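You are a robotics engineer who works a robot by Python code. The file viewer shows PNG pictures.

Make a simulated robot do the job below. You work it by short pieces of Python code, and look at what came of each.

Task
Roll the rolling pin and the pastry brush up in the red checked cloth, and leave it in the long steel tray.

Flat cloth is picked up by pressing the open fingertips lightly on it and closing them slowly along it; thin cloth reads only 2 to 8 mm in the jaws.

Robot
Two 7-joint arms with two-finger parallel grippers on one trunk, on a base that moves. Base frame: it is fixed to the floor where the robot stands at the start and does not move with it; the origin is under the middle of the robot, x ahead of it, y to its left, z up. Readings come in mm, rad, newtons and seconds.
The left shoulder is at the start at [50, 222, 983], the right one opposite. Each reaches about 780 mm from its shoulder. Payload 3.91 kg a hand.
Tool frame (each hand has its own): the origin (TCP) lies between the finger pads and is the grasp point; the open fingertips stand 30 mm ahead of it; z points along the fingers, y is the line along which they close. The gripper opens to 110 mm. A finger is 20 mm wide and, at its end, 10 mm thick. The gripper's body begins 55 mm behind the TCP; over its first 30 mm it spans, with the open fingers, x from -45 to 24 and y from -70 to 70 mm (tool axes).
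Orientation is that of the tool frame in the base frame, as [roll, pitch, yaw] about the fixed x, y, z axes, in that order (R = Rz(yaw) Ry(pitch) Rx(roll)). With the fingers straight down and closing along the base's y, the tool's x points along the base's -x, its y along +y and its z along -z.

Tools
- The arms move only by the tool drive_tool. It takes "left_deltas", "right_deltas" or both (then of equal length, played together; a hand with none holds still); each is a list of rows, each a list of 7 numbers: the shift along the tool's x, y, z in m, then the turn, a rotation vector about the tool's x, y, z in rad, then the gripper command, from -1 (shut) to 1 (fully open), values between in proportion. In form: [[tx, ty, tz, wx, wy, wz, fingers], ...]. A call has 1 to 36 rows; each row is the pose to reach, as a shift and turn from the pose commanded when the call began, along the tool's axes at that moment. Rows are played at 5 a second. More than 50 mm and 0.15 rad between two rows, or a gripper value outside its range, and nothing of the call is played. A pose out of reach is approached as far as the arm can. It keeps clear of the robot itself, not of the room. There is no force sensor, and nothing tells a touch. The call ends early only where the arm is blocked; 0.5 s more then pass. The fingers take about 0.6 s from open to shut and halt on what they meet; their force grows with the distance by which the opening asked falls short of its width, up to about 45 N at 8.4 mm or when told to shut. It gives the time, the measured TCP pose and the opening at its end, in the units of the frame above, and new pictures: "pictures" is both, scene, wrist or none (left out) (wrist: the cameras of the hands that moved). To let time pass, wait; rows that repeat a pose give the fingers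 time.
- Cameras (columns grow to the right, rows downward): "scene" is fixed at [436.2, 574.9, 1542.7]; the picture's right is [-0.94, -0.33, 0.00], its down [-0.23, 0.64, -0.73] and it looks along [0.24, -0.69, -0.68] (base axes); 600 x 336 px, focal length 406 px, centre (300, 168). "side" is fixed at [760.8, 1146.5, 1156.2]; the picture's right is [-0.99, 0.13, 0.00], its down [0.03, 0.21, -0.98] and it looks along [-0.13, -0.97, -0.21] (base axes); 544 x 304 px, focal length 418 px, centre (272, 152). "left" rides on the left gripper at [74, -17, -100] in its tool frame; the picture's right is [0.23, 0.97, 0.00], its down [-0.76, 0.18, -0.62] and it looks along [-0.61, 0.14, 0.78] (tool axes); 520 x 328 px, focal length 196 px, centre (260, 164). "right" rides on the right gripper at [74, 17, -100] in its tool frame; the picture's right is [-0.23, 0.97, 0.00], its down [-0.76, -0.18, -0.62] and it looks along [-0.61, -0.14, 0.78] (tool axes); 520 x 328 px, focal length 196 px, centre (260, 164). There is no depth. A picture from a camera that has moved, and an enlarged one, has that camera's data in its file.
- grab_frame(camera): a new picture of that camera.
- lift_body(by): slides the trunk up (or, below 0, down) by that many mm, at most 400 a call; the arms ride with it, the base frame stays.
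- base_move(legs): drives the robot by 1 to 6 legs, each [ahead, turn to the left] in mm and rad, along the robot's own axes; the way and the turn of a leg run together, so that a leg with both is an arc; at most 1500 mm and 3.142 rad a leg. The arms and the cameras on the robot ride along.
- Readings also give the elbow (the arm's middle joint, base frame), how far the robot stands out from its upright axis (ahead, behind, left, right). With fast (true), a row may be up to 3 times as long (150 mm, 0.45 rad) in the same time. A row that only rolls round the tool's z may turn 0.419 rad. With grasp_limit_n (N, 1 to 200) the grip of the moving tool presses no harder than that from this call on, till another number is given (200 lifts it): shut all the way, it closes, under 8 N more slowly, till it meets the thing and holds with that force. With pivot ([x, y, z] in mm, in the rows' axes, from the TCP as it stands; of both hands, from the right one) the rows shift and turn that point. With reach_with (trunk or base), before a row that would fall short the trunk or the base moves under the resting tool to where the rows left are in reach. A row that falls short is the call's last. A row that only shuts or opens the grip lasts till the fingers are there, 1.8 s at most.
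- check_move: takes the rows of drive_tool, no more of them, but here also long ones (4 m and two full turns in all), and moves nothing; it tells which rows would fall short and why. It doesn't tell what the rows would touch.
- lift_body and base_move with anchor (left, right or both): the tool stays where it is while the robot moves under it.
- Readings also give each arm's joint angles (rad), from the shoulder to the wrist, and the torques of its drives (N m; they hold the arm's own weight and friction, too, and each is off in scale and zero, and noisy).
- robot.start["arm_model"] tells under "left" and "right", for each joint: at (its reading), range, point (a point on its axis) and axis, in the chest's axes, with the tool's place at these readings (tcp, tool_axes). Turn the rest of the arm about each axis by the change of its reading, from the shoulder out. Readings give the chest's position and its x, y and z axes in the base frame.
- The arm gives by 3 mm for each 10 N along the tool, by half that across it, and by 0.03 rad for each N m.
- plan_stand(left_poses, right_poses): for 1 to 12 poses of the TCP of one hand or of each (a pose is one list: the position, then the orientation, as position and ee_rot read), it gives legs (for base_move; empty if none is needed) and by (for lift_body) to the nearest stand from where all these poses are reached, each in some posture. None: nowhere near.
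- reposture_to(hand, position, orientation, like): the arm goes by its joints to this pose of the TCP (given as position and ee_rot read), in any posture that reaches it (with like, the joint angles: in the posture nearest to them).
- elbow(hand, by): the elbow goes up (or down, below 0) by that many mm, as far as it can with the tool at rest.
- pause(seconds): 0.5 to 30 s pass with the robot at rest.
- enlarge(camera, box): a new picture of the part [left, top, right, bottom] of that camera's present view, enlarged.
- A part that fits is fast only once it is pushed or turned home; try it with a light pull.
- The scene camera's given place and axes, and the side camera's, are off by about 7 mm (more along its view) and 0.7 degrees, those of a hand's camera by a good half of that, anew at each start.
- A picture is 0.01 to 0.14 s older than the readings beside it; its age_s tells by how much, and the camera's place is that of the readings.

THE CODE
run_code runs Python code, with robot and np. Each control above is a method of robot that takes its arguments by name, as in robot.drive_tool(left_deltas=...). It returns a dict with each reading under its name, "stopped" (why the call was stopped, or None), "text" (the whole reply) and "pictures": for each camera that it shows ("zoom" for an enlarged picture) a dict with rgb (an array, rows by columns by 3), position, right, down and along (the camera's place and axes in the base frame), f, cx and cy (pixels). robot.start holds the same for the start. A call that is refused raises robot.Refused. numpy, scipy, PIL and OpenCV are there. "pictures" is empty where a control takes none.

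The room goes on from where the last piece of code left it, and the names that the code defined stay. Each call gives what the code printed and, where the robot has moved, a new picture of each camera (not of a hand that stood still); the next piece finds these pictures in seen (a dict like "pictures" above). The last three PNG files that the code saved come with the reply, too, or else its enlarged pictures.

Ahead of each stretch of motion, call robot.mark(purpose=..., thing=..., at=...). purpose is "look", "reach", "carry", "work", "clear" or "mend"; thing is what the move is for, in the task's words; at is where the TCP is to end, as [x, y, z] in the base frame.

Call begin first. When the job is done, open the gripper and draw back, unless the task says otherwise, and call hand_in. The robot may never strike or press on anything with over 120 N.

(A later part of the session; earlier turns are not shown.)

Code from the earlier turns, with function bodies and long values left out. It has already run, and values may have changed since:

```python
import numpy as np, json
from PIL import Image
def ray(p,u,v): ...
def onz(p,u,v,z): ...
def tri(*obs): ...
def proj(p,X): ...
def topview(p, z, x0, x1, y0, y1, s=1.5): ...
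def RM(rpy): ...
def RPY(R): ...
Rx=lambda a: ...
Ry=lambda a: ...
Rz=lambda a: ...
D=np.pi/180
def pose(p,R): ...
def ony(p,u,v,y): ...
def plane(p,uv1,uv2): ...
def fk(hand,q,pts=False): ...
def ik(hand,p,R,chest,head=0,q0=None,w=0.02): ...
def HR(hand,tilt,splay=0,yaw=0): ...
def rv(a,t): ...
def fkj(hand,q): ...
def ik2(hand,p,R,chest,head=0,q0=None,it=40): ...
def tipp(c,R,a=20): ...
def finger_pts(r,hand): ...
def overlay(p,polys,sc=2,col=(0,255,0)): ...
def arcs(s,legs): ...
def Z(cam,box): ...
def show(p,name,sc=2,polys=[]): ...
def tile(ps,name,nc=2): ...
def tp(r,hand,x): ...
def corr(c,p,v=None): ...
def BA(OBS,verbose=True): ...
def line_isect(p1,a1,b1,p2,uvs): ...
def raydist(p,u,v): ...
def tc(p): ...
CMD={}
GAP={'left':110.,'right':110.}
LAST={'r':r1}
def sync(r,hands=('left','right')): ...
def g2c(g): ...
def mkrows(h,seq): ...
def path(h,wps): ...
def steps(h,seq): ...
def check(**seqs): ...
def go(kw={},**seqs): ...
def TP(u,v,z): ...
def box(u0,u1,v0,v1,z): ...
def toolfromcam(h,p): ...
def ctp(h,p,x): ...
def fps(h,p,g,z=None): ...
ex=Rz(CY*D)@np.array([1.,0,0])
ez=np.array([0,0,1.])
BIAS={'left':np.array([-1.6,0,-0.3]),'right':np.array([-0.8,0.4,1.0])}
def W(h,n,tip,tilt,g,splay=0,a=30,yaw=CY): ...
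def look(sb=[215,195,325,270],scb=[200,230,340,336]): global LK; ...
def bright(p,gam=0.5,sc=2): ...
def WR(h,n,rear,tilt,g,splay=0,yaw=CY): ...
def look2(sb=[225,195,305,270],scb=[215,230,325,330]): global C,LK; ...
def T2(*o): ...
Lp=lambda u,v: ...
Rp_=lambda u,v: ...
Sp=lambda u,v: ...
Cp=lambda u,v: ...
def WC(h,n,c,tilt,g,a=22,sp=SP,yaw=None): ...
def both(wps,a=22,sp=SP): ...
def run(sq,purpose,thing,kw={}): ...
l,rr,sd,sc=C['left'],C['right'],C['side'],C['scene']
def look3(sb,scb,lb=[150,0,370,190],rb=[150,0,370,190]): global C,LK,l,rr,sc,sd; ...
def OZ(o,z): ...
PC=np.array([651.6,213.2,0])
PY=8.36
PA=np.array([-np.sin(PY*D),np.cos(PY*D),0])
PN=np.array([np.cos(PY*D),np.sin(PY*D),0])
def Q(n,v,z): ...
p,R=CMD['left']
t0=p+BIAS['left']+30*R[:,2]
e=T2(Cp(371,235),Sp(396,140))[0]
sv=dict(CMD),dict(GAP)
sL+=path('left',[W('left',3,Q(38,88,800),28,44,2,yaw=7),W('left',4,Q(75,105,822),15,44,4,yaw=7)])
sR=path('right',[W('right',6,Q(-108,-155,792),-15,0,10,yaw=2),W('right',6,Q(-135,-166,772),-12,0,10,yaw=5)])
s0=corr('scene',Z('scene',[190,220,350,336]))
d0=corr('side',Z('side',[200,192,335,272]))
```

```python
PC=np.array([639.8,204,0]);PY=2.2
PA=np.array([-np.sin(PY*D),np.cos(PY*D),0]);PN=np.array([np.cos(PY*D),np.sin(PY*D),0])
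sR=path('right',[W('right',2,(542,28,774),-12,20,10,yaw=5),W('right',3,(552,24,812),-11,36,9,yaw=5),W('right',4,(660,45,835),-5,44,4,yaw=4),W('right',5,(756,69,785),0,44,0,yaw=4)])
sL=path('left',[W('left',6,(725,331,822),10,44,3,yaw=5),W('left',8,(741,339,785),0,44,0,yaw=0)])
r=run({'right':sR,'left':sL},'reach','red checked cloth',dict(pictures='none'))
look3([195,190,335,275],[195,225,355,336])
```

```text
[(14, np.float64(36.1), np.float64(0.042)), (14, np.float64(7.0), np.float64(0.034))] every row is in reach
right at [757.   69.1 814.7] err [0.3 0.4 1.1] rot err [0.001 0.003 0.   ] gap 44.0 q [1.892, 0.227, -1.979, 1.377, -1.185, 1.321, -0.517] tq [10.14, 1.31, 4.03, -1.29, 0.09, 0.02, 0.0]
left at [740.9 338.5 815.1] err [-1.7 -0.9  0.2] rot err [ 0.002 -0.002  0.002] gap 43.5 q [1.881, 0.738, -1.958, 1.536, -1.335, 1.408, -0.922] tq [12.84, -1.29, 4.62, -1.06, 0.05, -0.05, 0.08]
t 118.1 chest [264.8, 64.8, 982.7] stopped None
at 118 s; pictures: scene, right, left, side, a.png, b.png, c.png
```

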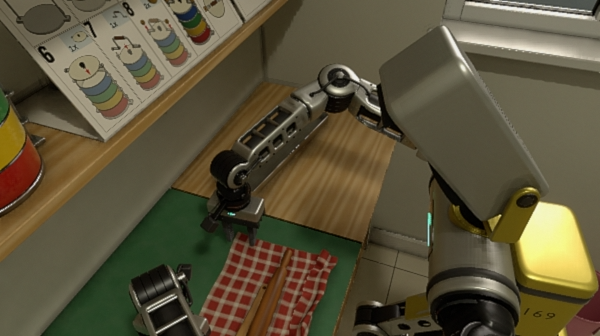

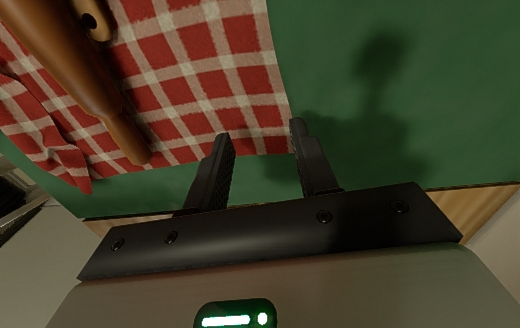

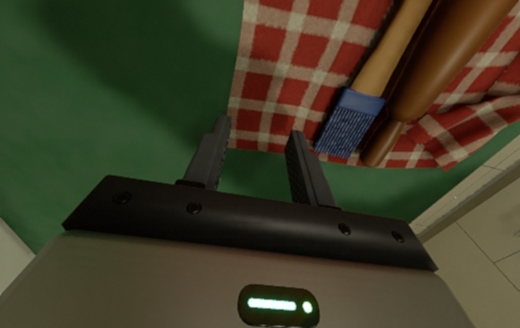

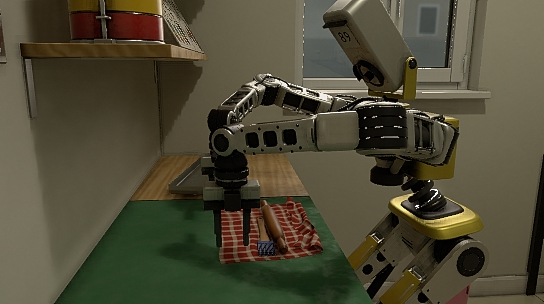

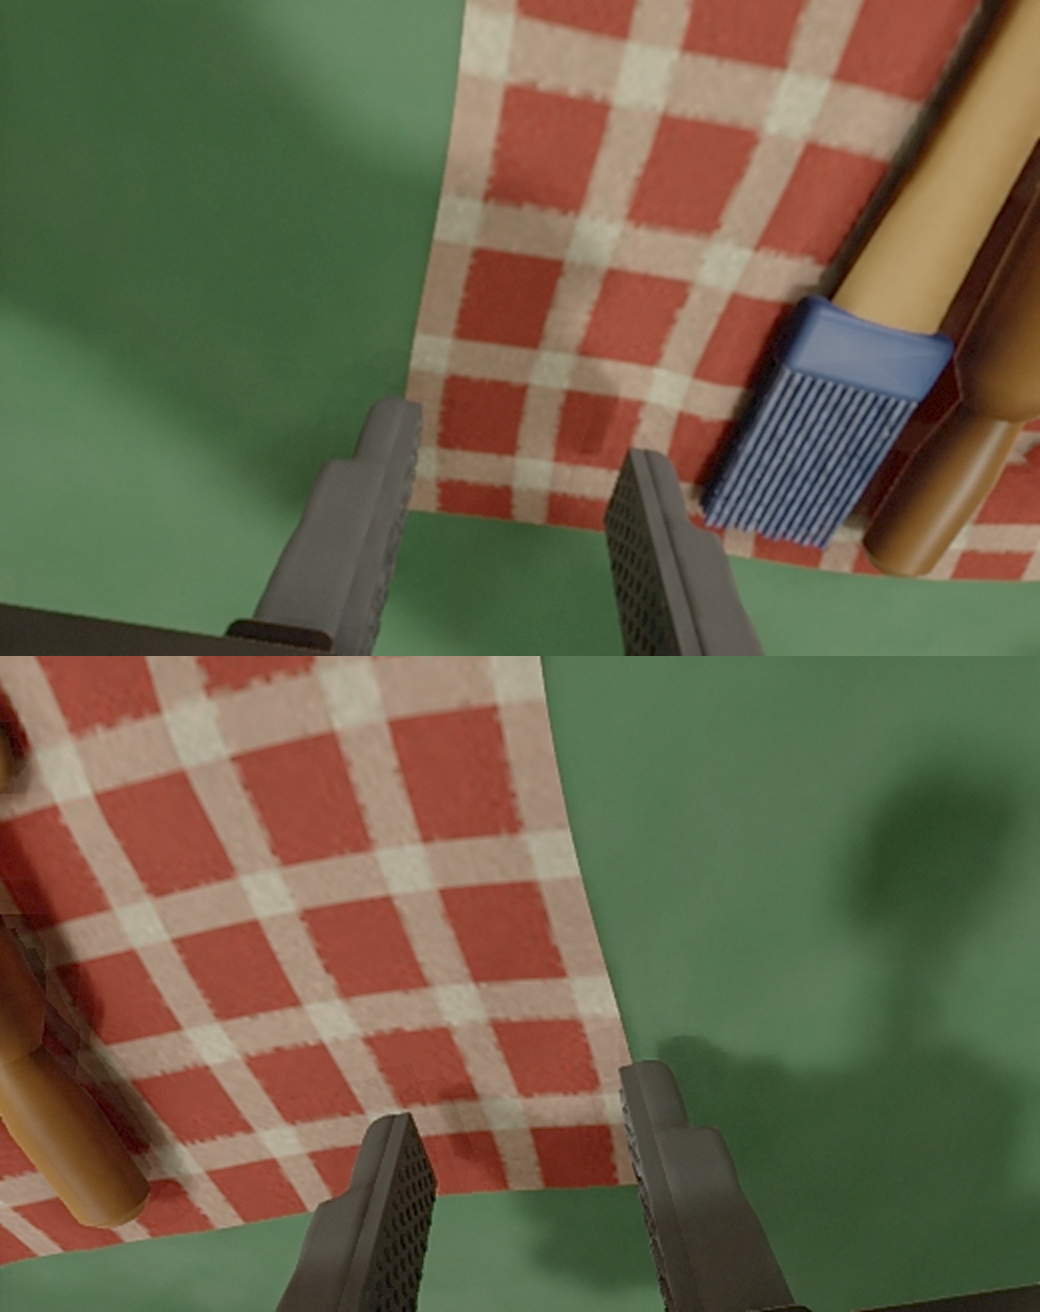

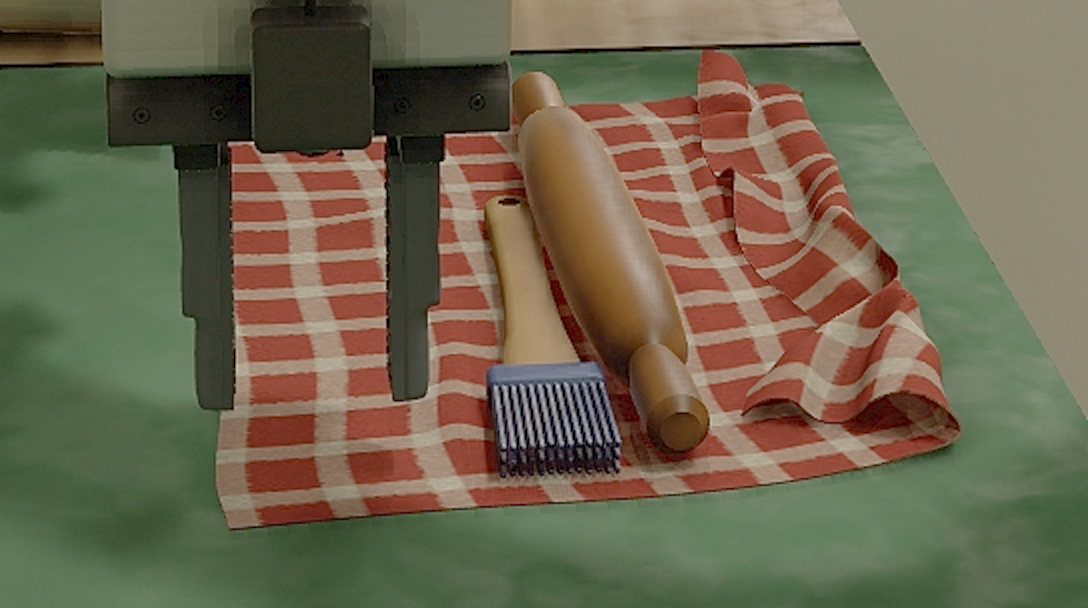

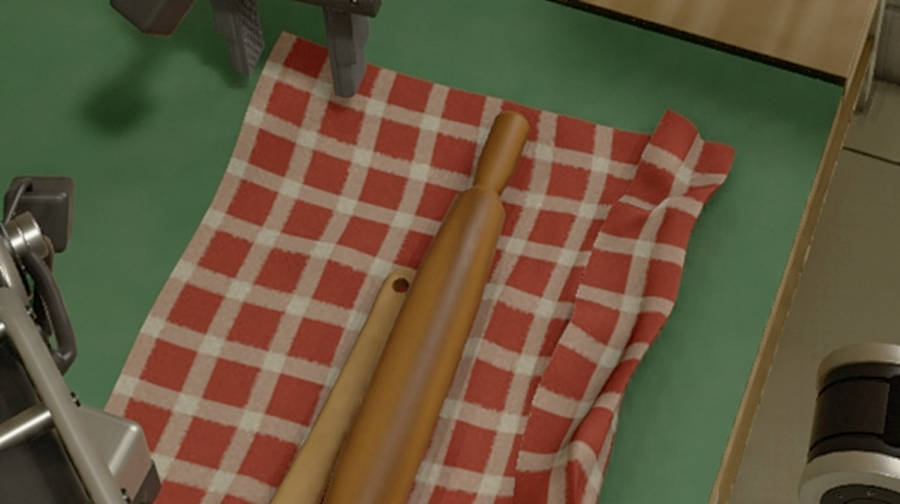

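```python
for uv in ((404,400),(412,352),(428,270),(441,200),(462,40)): print('L edge',OZ(Lp(*uv),761))
for uv in ((632,1060),(612,985),(588,900),(565,820),(545,700)): print('R edge',OZ(Rp_(*uv),761))
r=LAST['r'];ims=[]
for h,pic in (('left',l),('right',rr)):
    F=[[np.r_[p[:2],761] for p in f] for f in finger_pts(r,h)];print(h,np.round(F,1).tolist())
    ims.append(overlay(pic,F))
Image.fromarray(np.vstack(ims)).save('a.png')
```

```text
L edge [767.7 342.  761. ]
L edge [767.2 329.5 761. ]
L edge [766.  310.5 761. ]
L edge [765.3 296.4 761. ]
L edge [765.4 269.8 761. ]
R edge [782.7  69.7 761. ]
R edge [779.3  88.6 761. ]
R edge [775.8 107.1 761. ]
R edge [772.8 122.3 761. ]
R edge [771.5 141.4 761. ]
left [[[762.7, 348.6, 761.0], [762.7, 328.6, 761.0], [772.7, 328.6, 761.0], [772.7, 348.6, 761.0]], [[719.2, 348.5, 761.0], [719.2, 328.5, 761.0], [709.2, 328.5, 761.0], [709.2, 348.5, 761.0]]]
right [[[735.7, 57.6, 761.0], [734.3, 77.6, 761.0], [724.3, 76.9, 761.0], [725.7, 56.9, 761.0]], [[779.6, 60.7, 761.0], [778.2, 80.6, 761.0], [788.1, 81.3, 761.0], [789.5, 61.4, 761.0]]]
at 118 s; pictures: a.png
```

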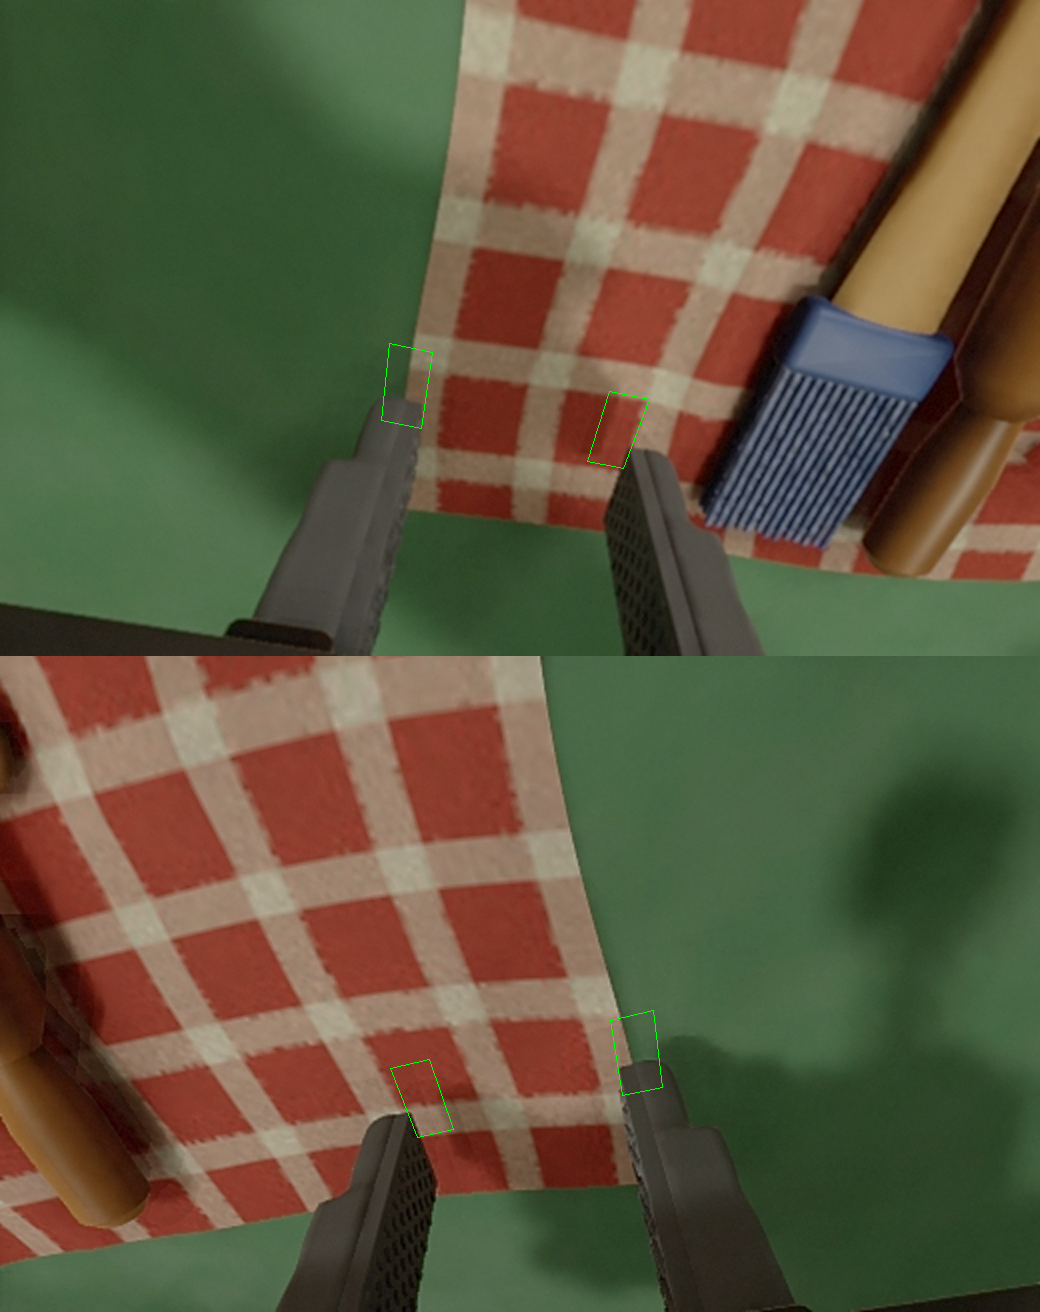

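```python
def chain(h,*parts):
    sv=dict(CMD),dict(GAP);out=[]
    for kind,wps in parts:
        s=path(h,wps) if kind=='p' else [w[1:] for w in wps]
        out+=s;CMD[h]=s[-1][:2];GAP[h]=s[-1][2]
    CMD.update(sv[0]);GAP.update(sv[1]);return out
sq={}
for h,c,yw in (('right',np.array([755.3,69,0]),4),('left',np.array([741,339,0]),0)):
    nn=Rz(yw*D)@ex
    cl=[W(h,1,c-nn*(44-g)/2+ez*758.9,0,g,0,yaw=yw) for g in (44,38,32,26,20,14,8,3,0,0)]
    sq[h]=chain(h,('p',[W(h,4,c+ez*758.9,0,44,0,yaw=yw)]),('r',cl),('p',[W(h,4,c-nn*28+ez*780,0,0,0,yaw=yw)]))
r=run(sq,'reach','red checked cloth',dict(pictures='none',grasp_limit_n=30))
look3([195,190,335,275],[195,225,355,336])
```

```text
[(18, np.float64(9.0), np.float64(0.0)), (18, np.float64(9.0), np.float64(0.0))] every row is in reach
right at [728.2  68.  809.7] err [0.2 0.1 1.1] rot err [ 0.001  0.005 -0.002] gap 2.1 q [1.913, 0.264, -1.976, 1.518, -1.208, 1.293, -0.417] tq [10.03, 1.24, 3.55, -0.94, -0.07, 0.28, 0.02]
left at [714.1 340.  809.9] err [-0.5 -0.6  0. ] rot err [-0.001  0.006  0.005] gap 1.7 q [1.913, 0.806, -1.984, 1.67, -1.347, 1.393, -0.859] tq [11.9, -2.07, 4.68, -1.62, 0.03, 0.22, 0.0]
t 122.1 chest [265.6, 63.6, 982.2] stopped None
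at 122 s; pictures: scene, right, left, side, a.png, b.png, c.png
```

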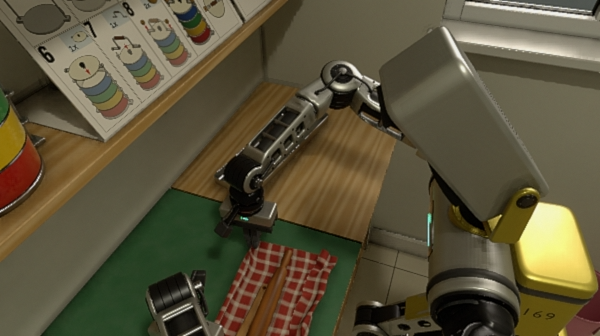

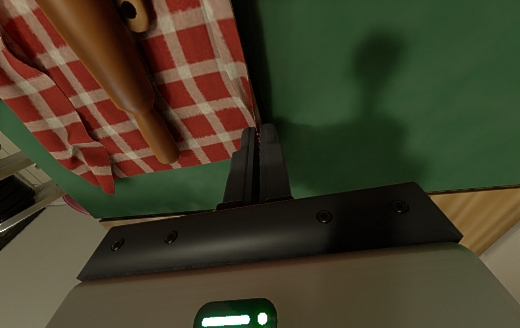

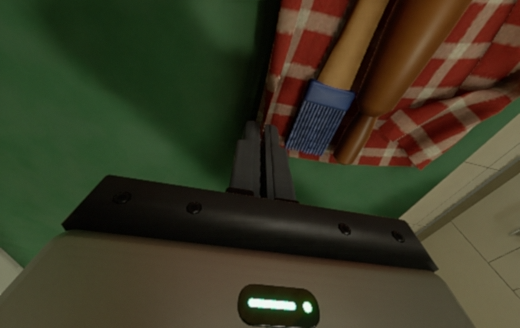

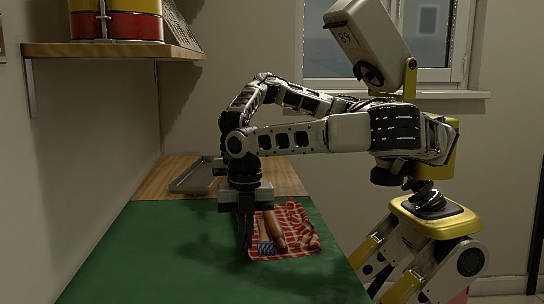

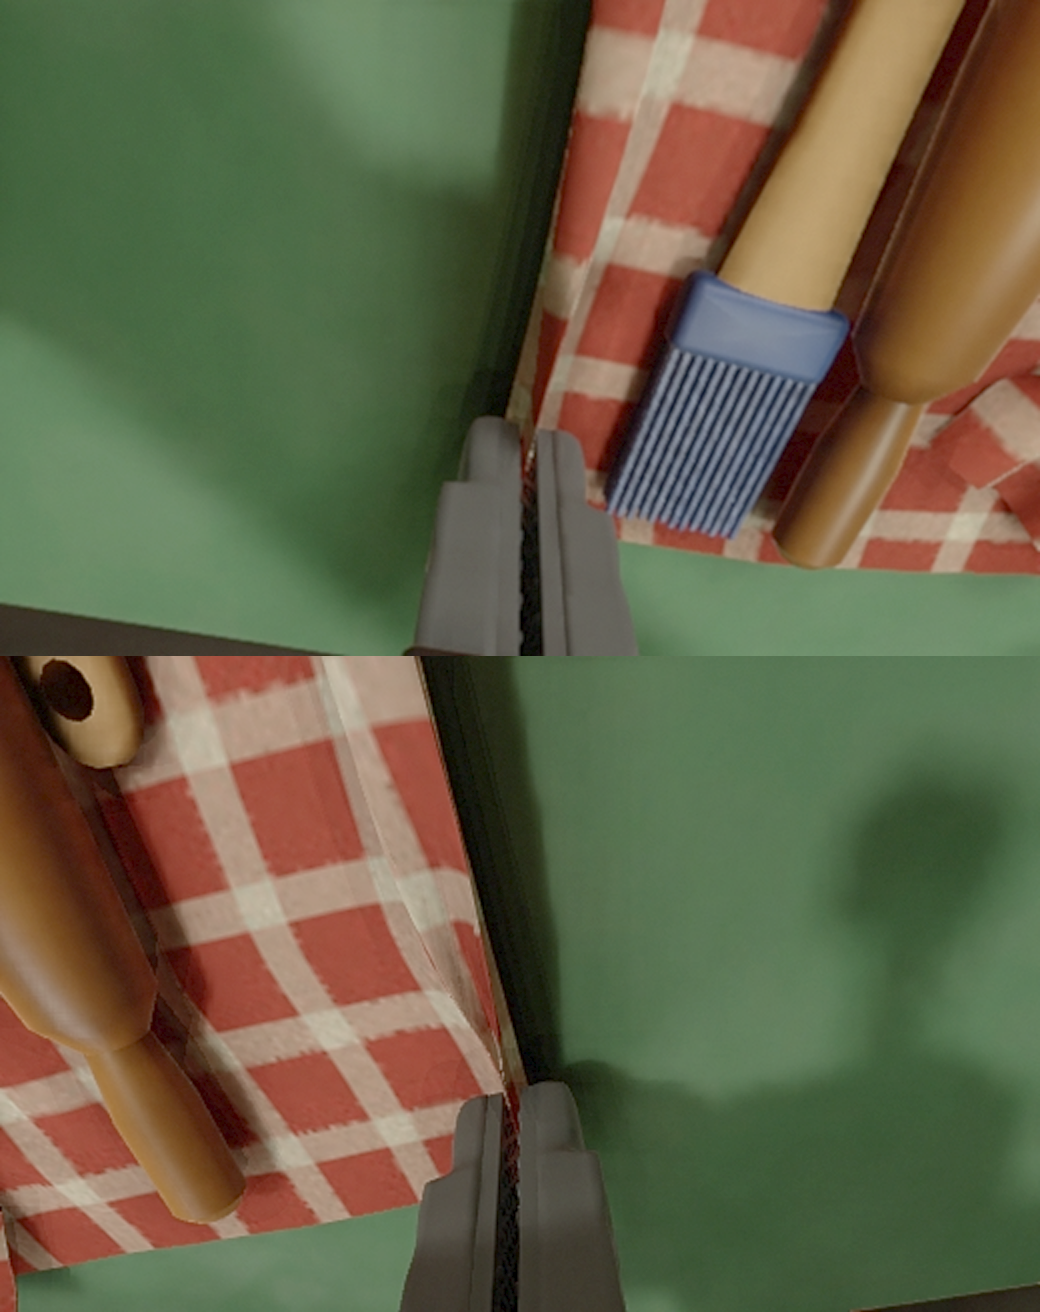

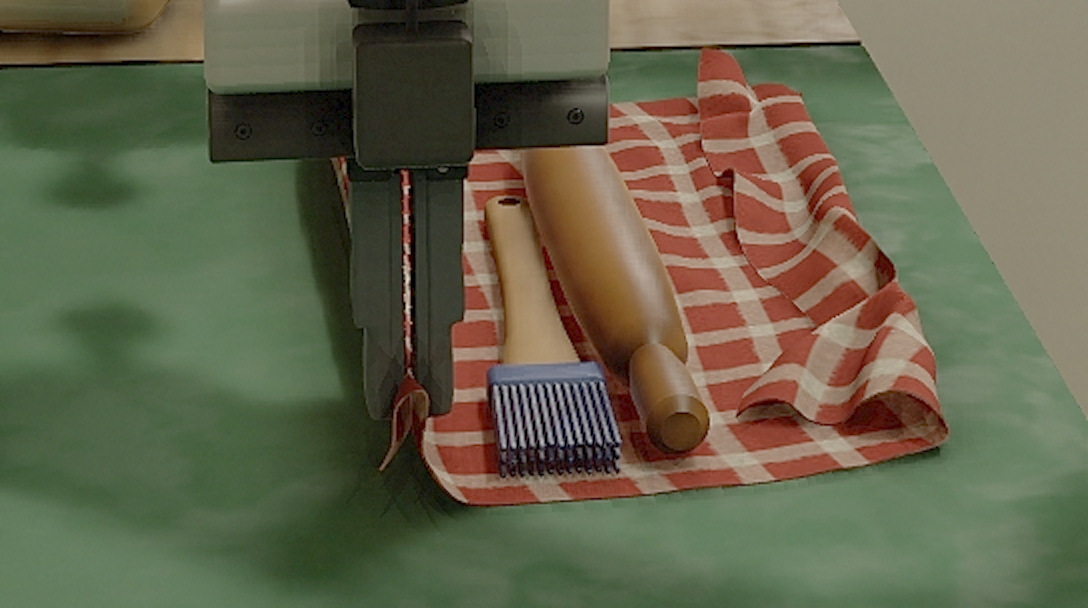

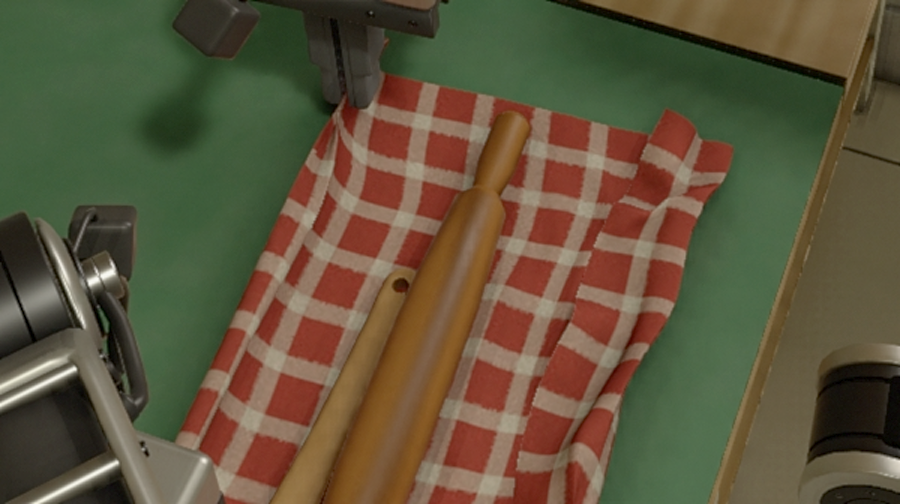

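```python
sL=path('left',[W('left',4,Q(55,133,802),-2,0,0,yaw=1),W('left',3,Q(28,134,806),-5,0,0,yaw=2),W('left',4,Q(6,134,799),-8,0,0,yaw=2)])
sR=path('right',[W('right',4,Q(55,-140,806),-2,0,0,yaw=3),W('right',3,Q(20,-141,812),-5,0,0,yaw=2),W('right',4,Q(-14,-141,800),-8,0,0,yaw=2)])
for h in CMD:
    p,R=CMD[h];t0=p+BIAS[h]+30*R[:,2];print(h,(t0-PC)@PN,(t0-PC)@PA)
r=run({'right':sR,'left':sL},'work','red checked cloth',dict(pictures='none'))
look3([225,195,335,270],[215,235,355,336])
```

```text
left 78.39795277079516 133.26121731698487
right 82.2340478763772 -139.04107570978755
[(11, np.float64(13.5), np.float64(0.021)), (11, np.float64(10.9), np.float64(0.021))] every row is in reach
right at [627.2  64.7 830.3] err [-0.6  2.6  2. ] rot err [0.004 0.002 0.001] gap 1.9 q [2.103, 0.323, -1.981, 2.021, -1.333, 1.171, 0.052] tq [7.46, 2.22, 2.8, -0.8, -0.12, 0.59, 0.05]
left at [636.8 338.3 829.2] err [-1.3 -0.1  0.6] rot err [-0.003  0.001 -0.005] gap 1.7 q [2.028, 1.059, -1.981, 2.121, -1.499, 1.372, -0.606] tq [9.0, -1.93, 4.02, -1.72, -0.24, 0.38, 0.04]
t 124.6 chest [264.7, 64.6, 983.7] stopped None
at 125 s; pictures: scene, right, left, side, a.png, b.png, c.png
```

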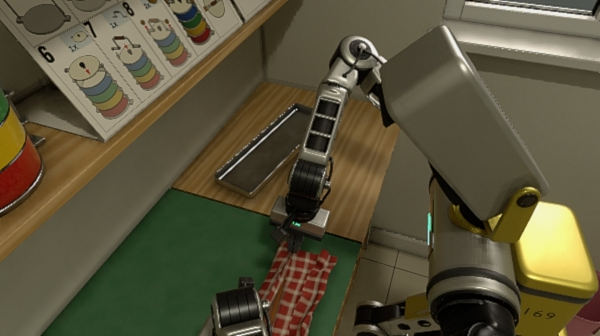

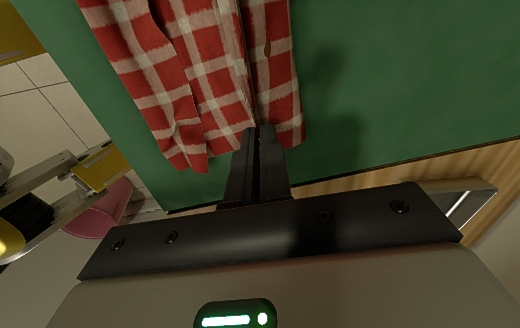

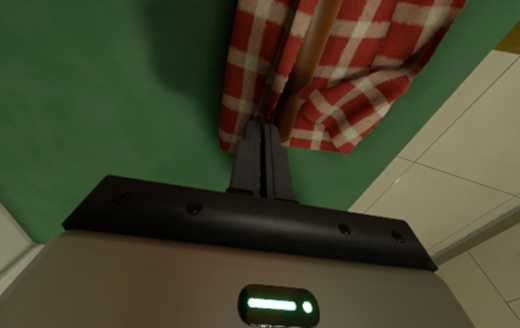

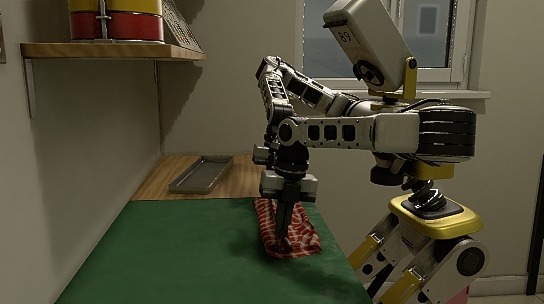

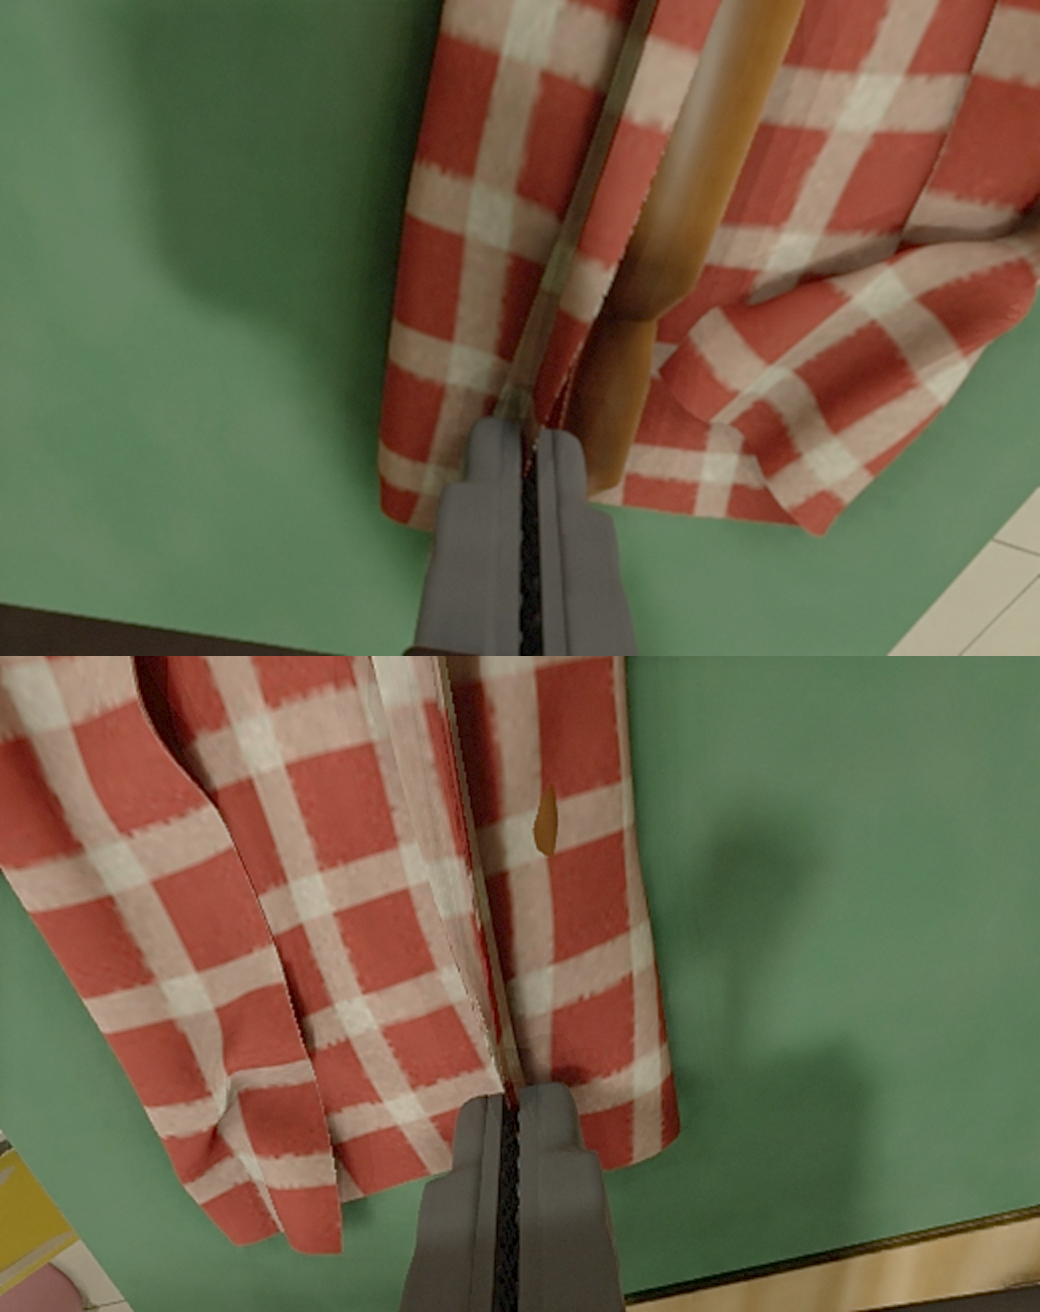

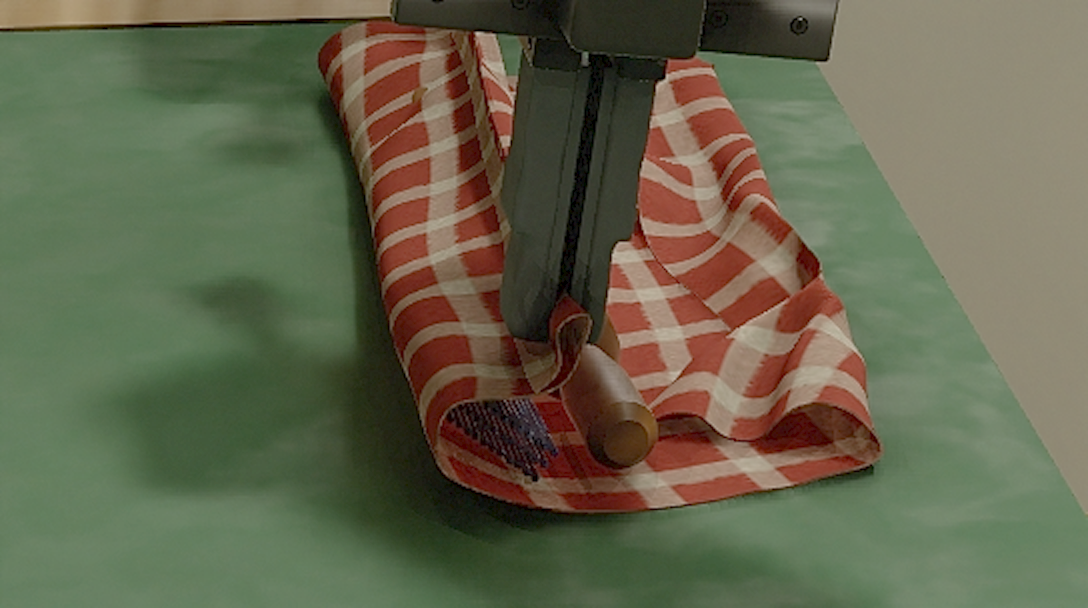

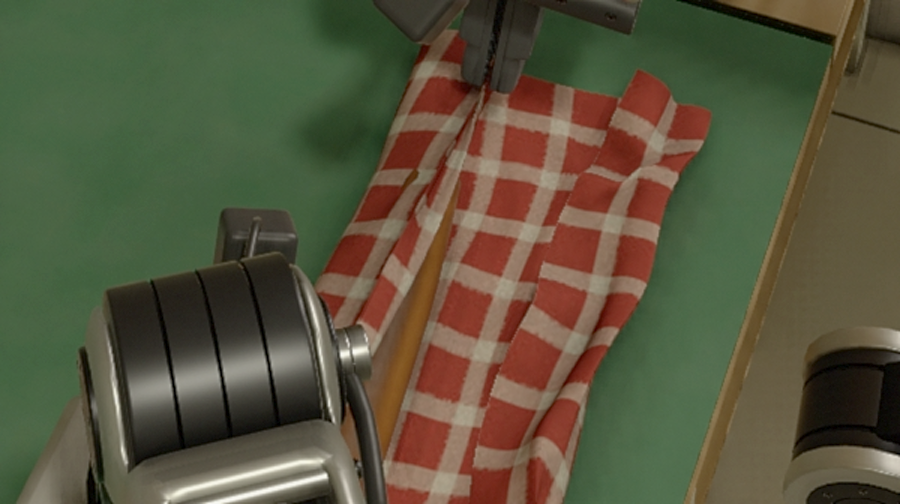

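```python
sL=path('left',[W('left',7,Q(-22,134,801),-10,0,0,yaw=2)])
sR=path('right',[W('right',7,Q(-32,-141,798),-12,0,0,yaw=2)])
r=run({'right':sR,'left':sL},'work','red checked cloth',dict(pictures='none'))
look3([245,195,335,265],[215,235,355,336])
```

```text
[(7, np.float64(4.3), np.float64(0.015)), (7, np.float64(6.2), np.float64(0.007))] every row is in reach
right at [608.4  62.7 828. ] err [0.7 1.3 2.1] rot err [0.001 0.004 0.003] gap 1.9 q [2.142, 0.3, -1.986, 2.128, -1.414, 1.148, 0.197] tq [7.57, 1.44, 2.92, -1.11, -0.03, 0.56, 0.0]
left at [607.9 336.6 830.5] err [-1.2 -0.7  0.1] rot err [-0.002 -0.     0.004] gap 1.7 q [2.053, 1.145, -1.974, 2.264, -1.545, 1.389, -0.532] tq [7.48, -2.72, 4.04, -1.84, -0.21, 0.28, 0.03]
t 126.4 chest [264.7, 64.5, 983.7] stopped None
at 126 s; pictures: scene, right, left, side, a.png, b.png, c.png
```

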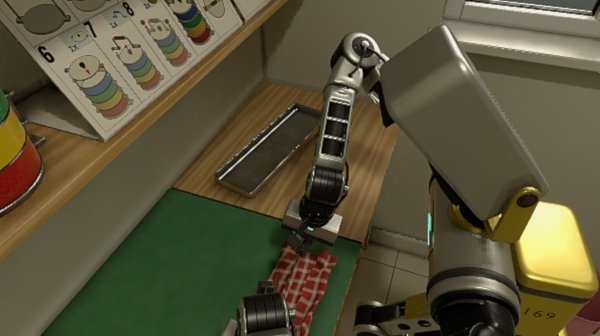

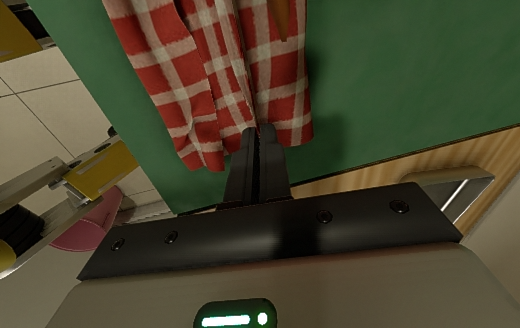

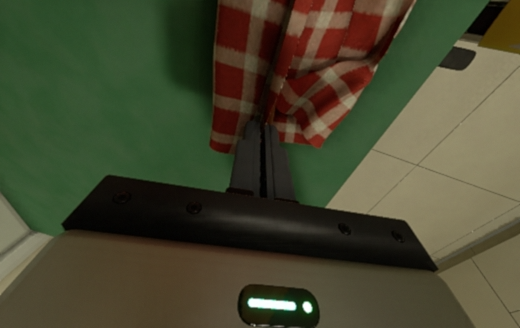

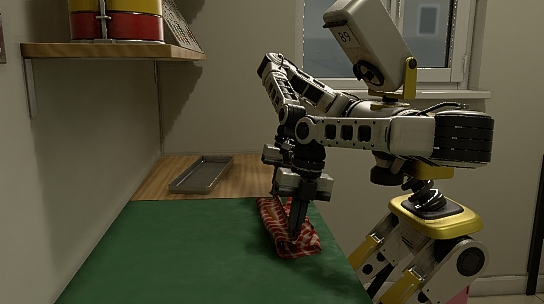

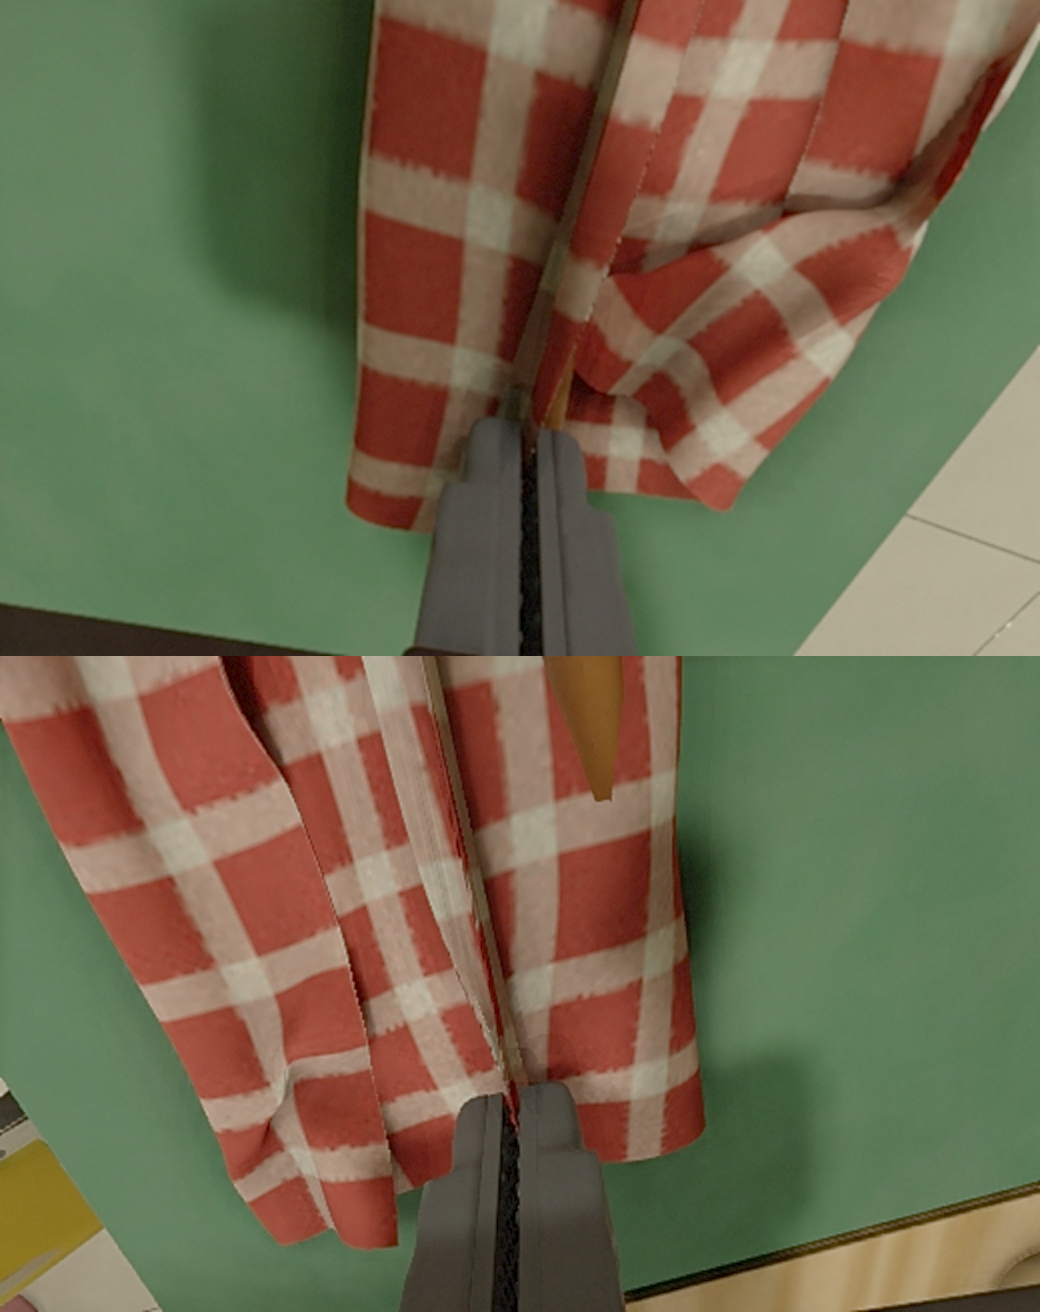

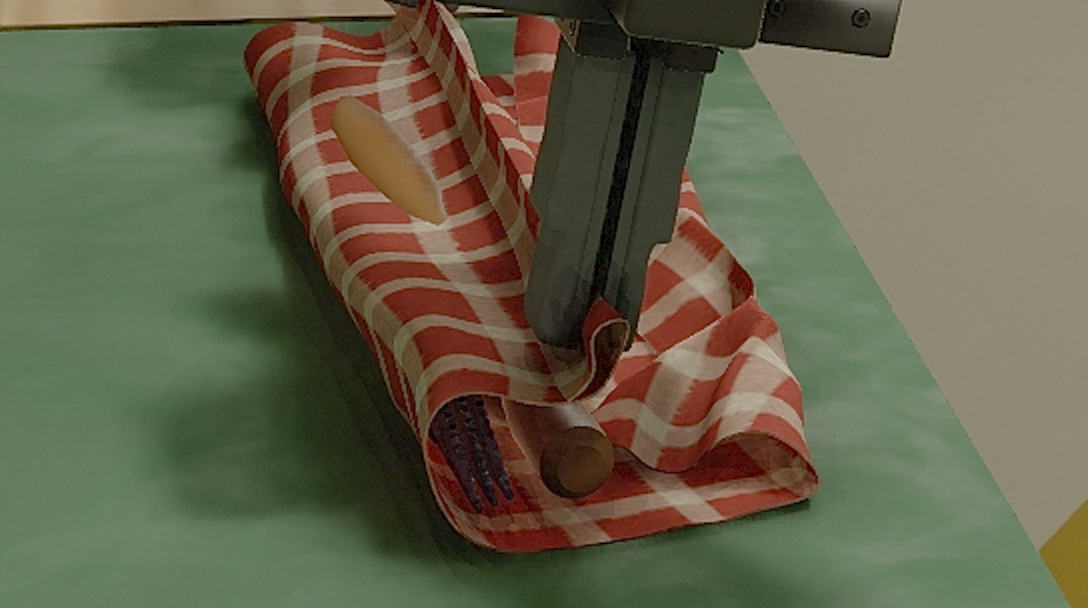

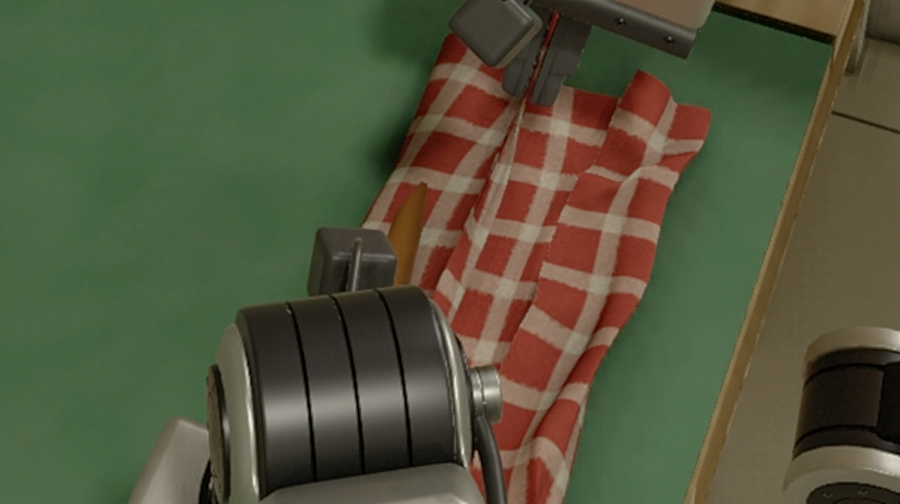

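```python
sL=chain('left',('p',[W('left',4,Q(-27,134,790),-14,0,0,yaw=2)]),('r',[W('left',1,Q(-30,134,790),-14,g,0,yaw=2) for g in (14,16)]),('p',[W('left',3,Q(-42,133,806),-8,24,0,yaw=2),W('left',4,(580,332,815),4,40,0,yaw=0)]))
sR=chain('right',('p',[W('right',4,Q(-32,-141,787),-15,0,0,yaw=2)]),('r',[W('right',1,Q(-35,-141,787),-15,g,0,yaw=2) for g in (14,16)]),('p',[W('right',3,Q(-48,-142,804),-9,24,0,yaw=2),W('right',4,(572,58,815),0,40,0,yaw=0)]))
r=run({'right':sR,'left':sL},'work','red checked cloth',dict(pictures='none'))
look3([245,195,335,265],[215,235,355,336])
```

```text
[(13, np.float64(8.6), np.float64(0.053)), (13, np.float64(8.2), np.float64(0.07))] every row is in reach
right at [572.9  58.6 845.1] err [0.2 0.9 1.5] rot err [ 0.005  0.002 -0.001] gap 40.3 q [2.128, 0.351, -1.908, 2.115, -1.166, 1.21, 0.119] tq [7.36, 1.02, 3.28, -0.78, 0.04, 0.11, 0.05]
left at [582.4 332.2 845. ] err [-1.3 -0.2  0.2] rot err [-0.001 -0.002  0.006] gap 40.3 q [2.089, 1.077, -1.976, 2.173, -1.285, 1.525, -0.62] tq [7.67, -4.21, 4.09, -1.25, 0.09, -0.01, 0.06]
t 129.7 chest [264.7, 64.5, 983.7] stopped None
at 130 s; pictures: scene, right, left, side, a.png, b.png, c.png
```

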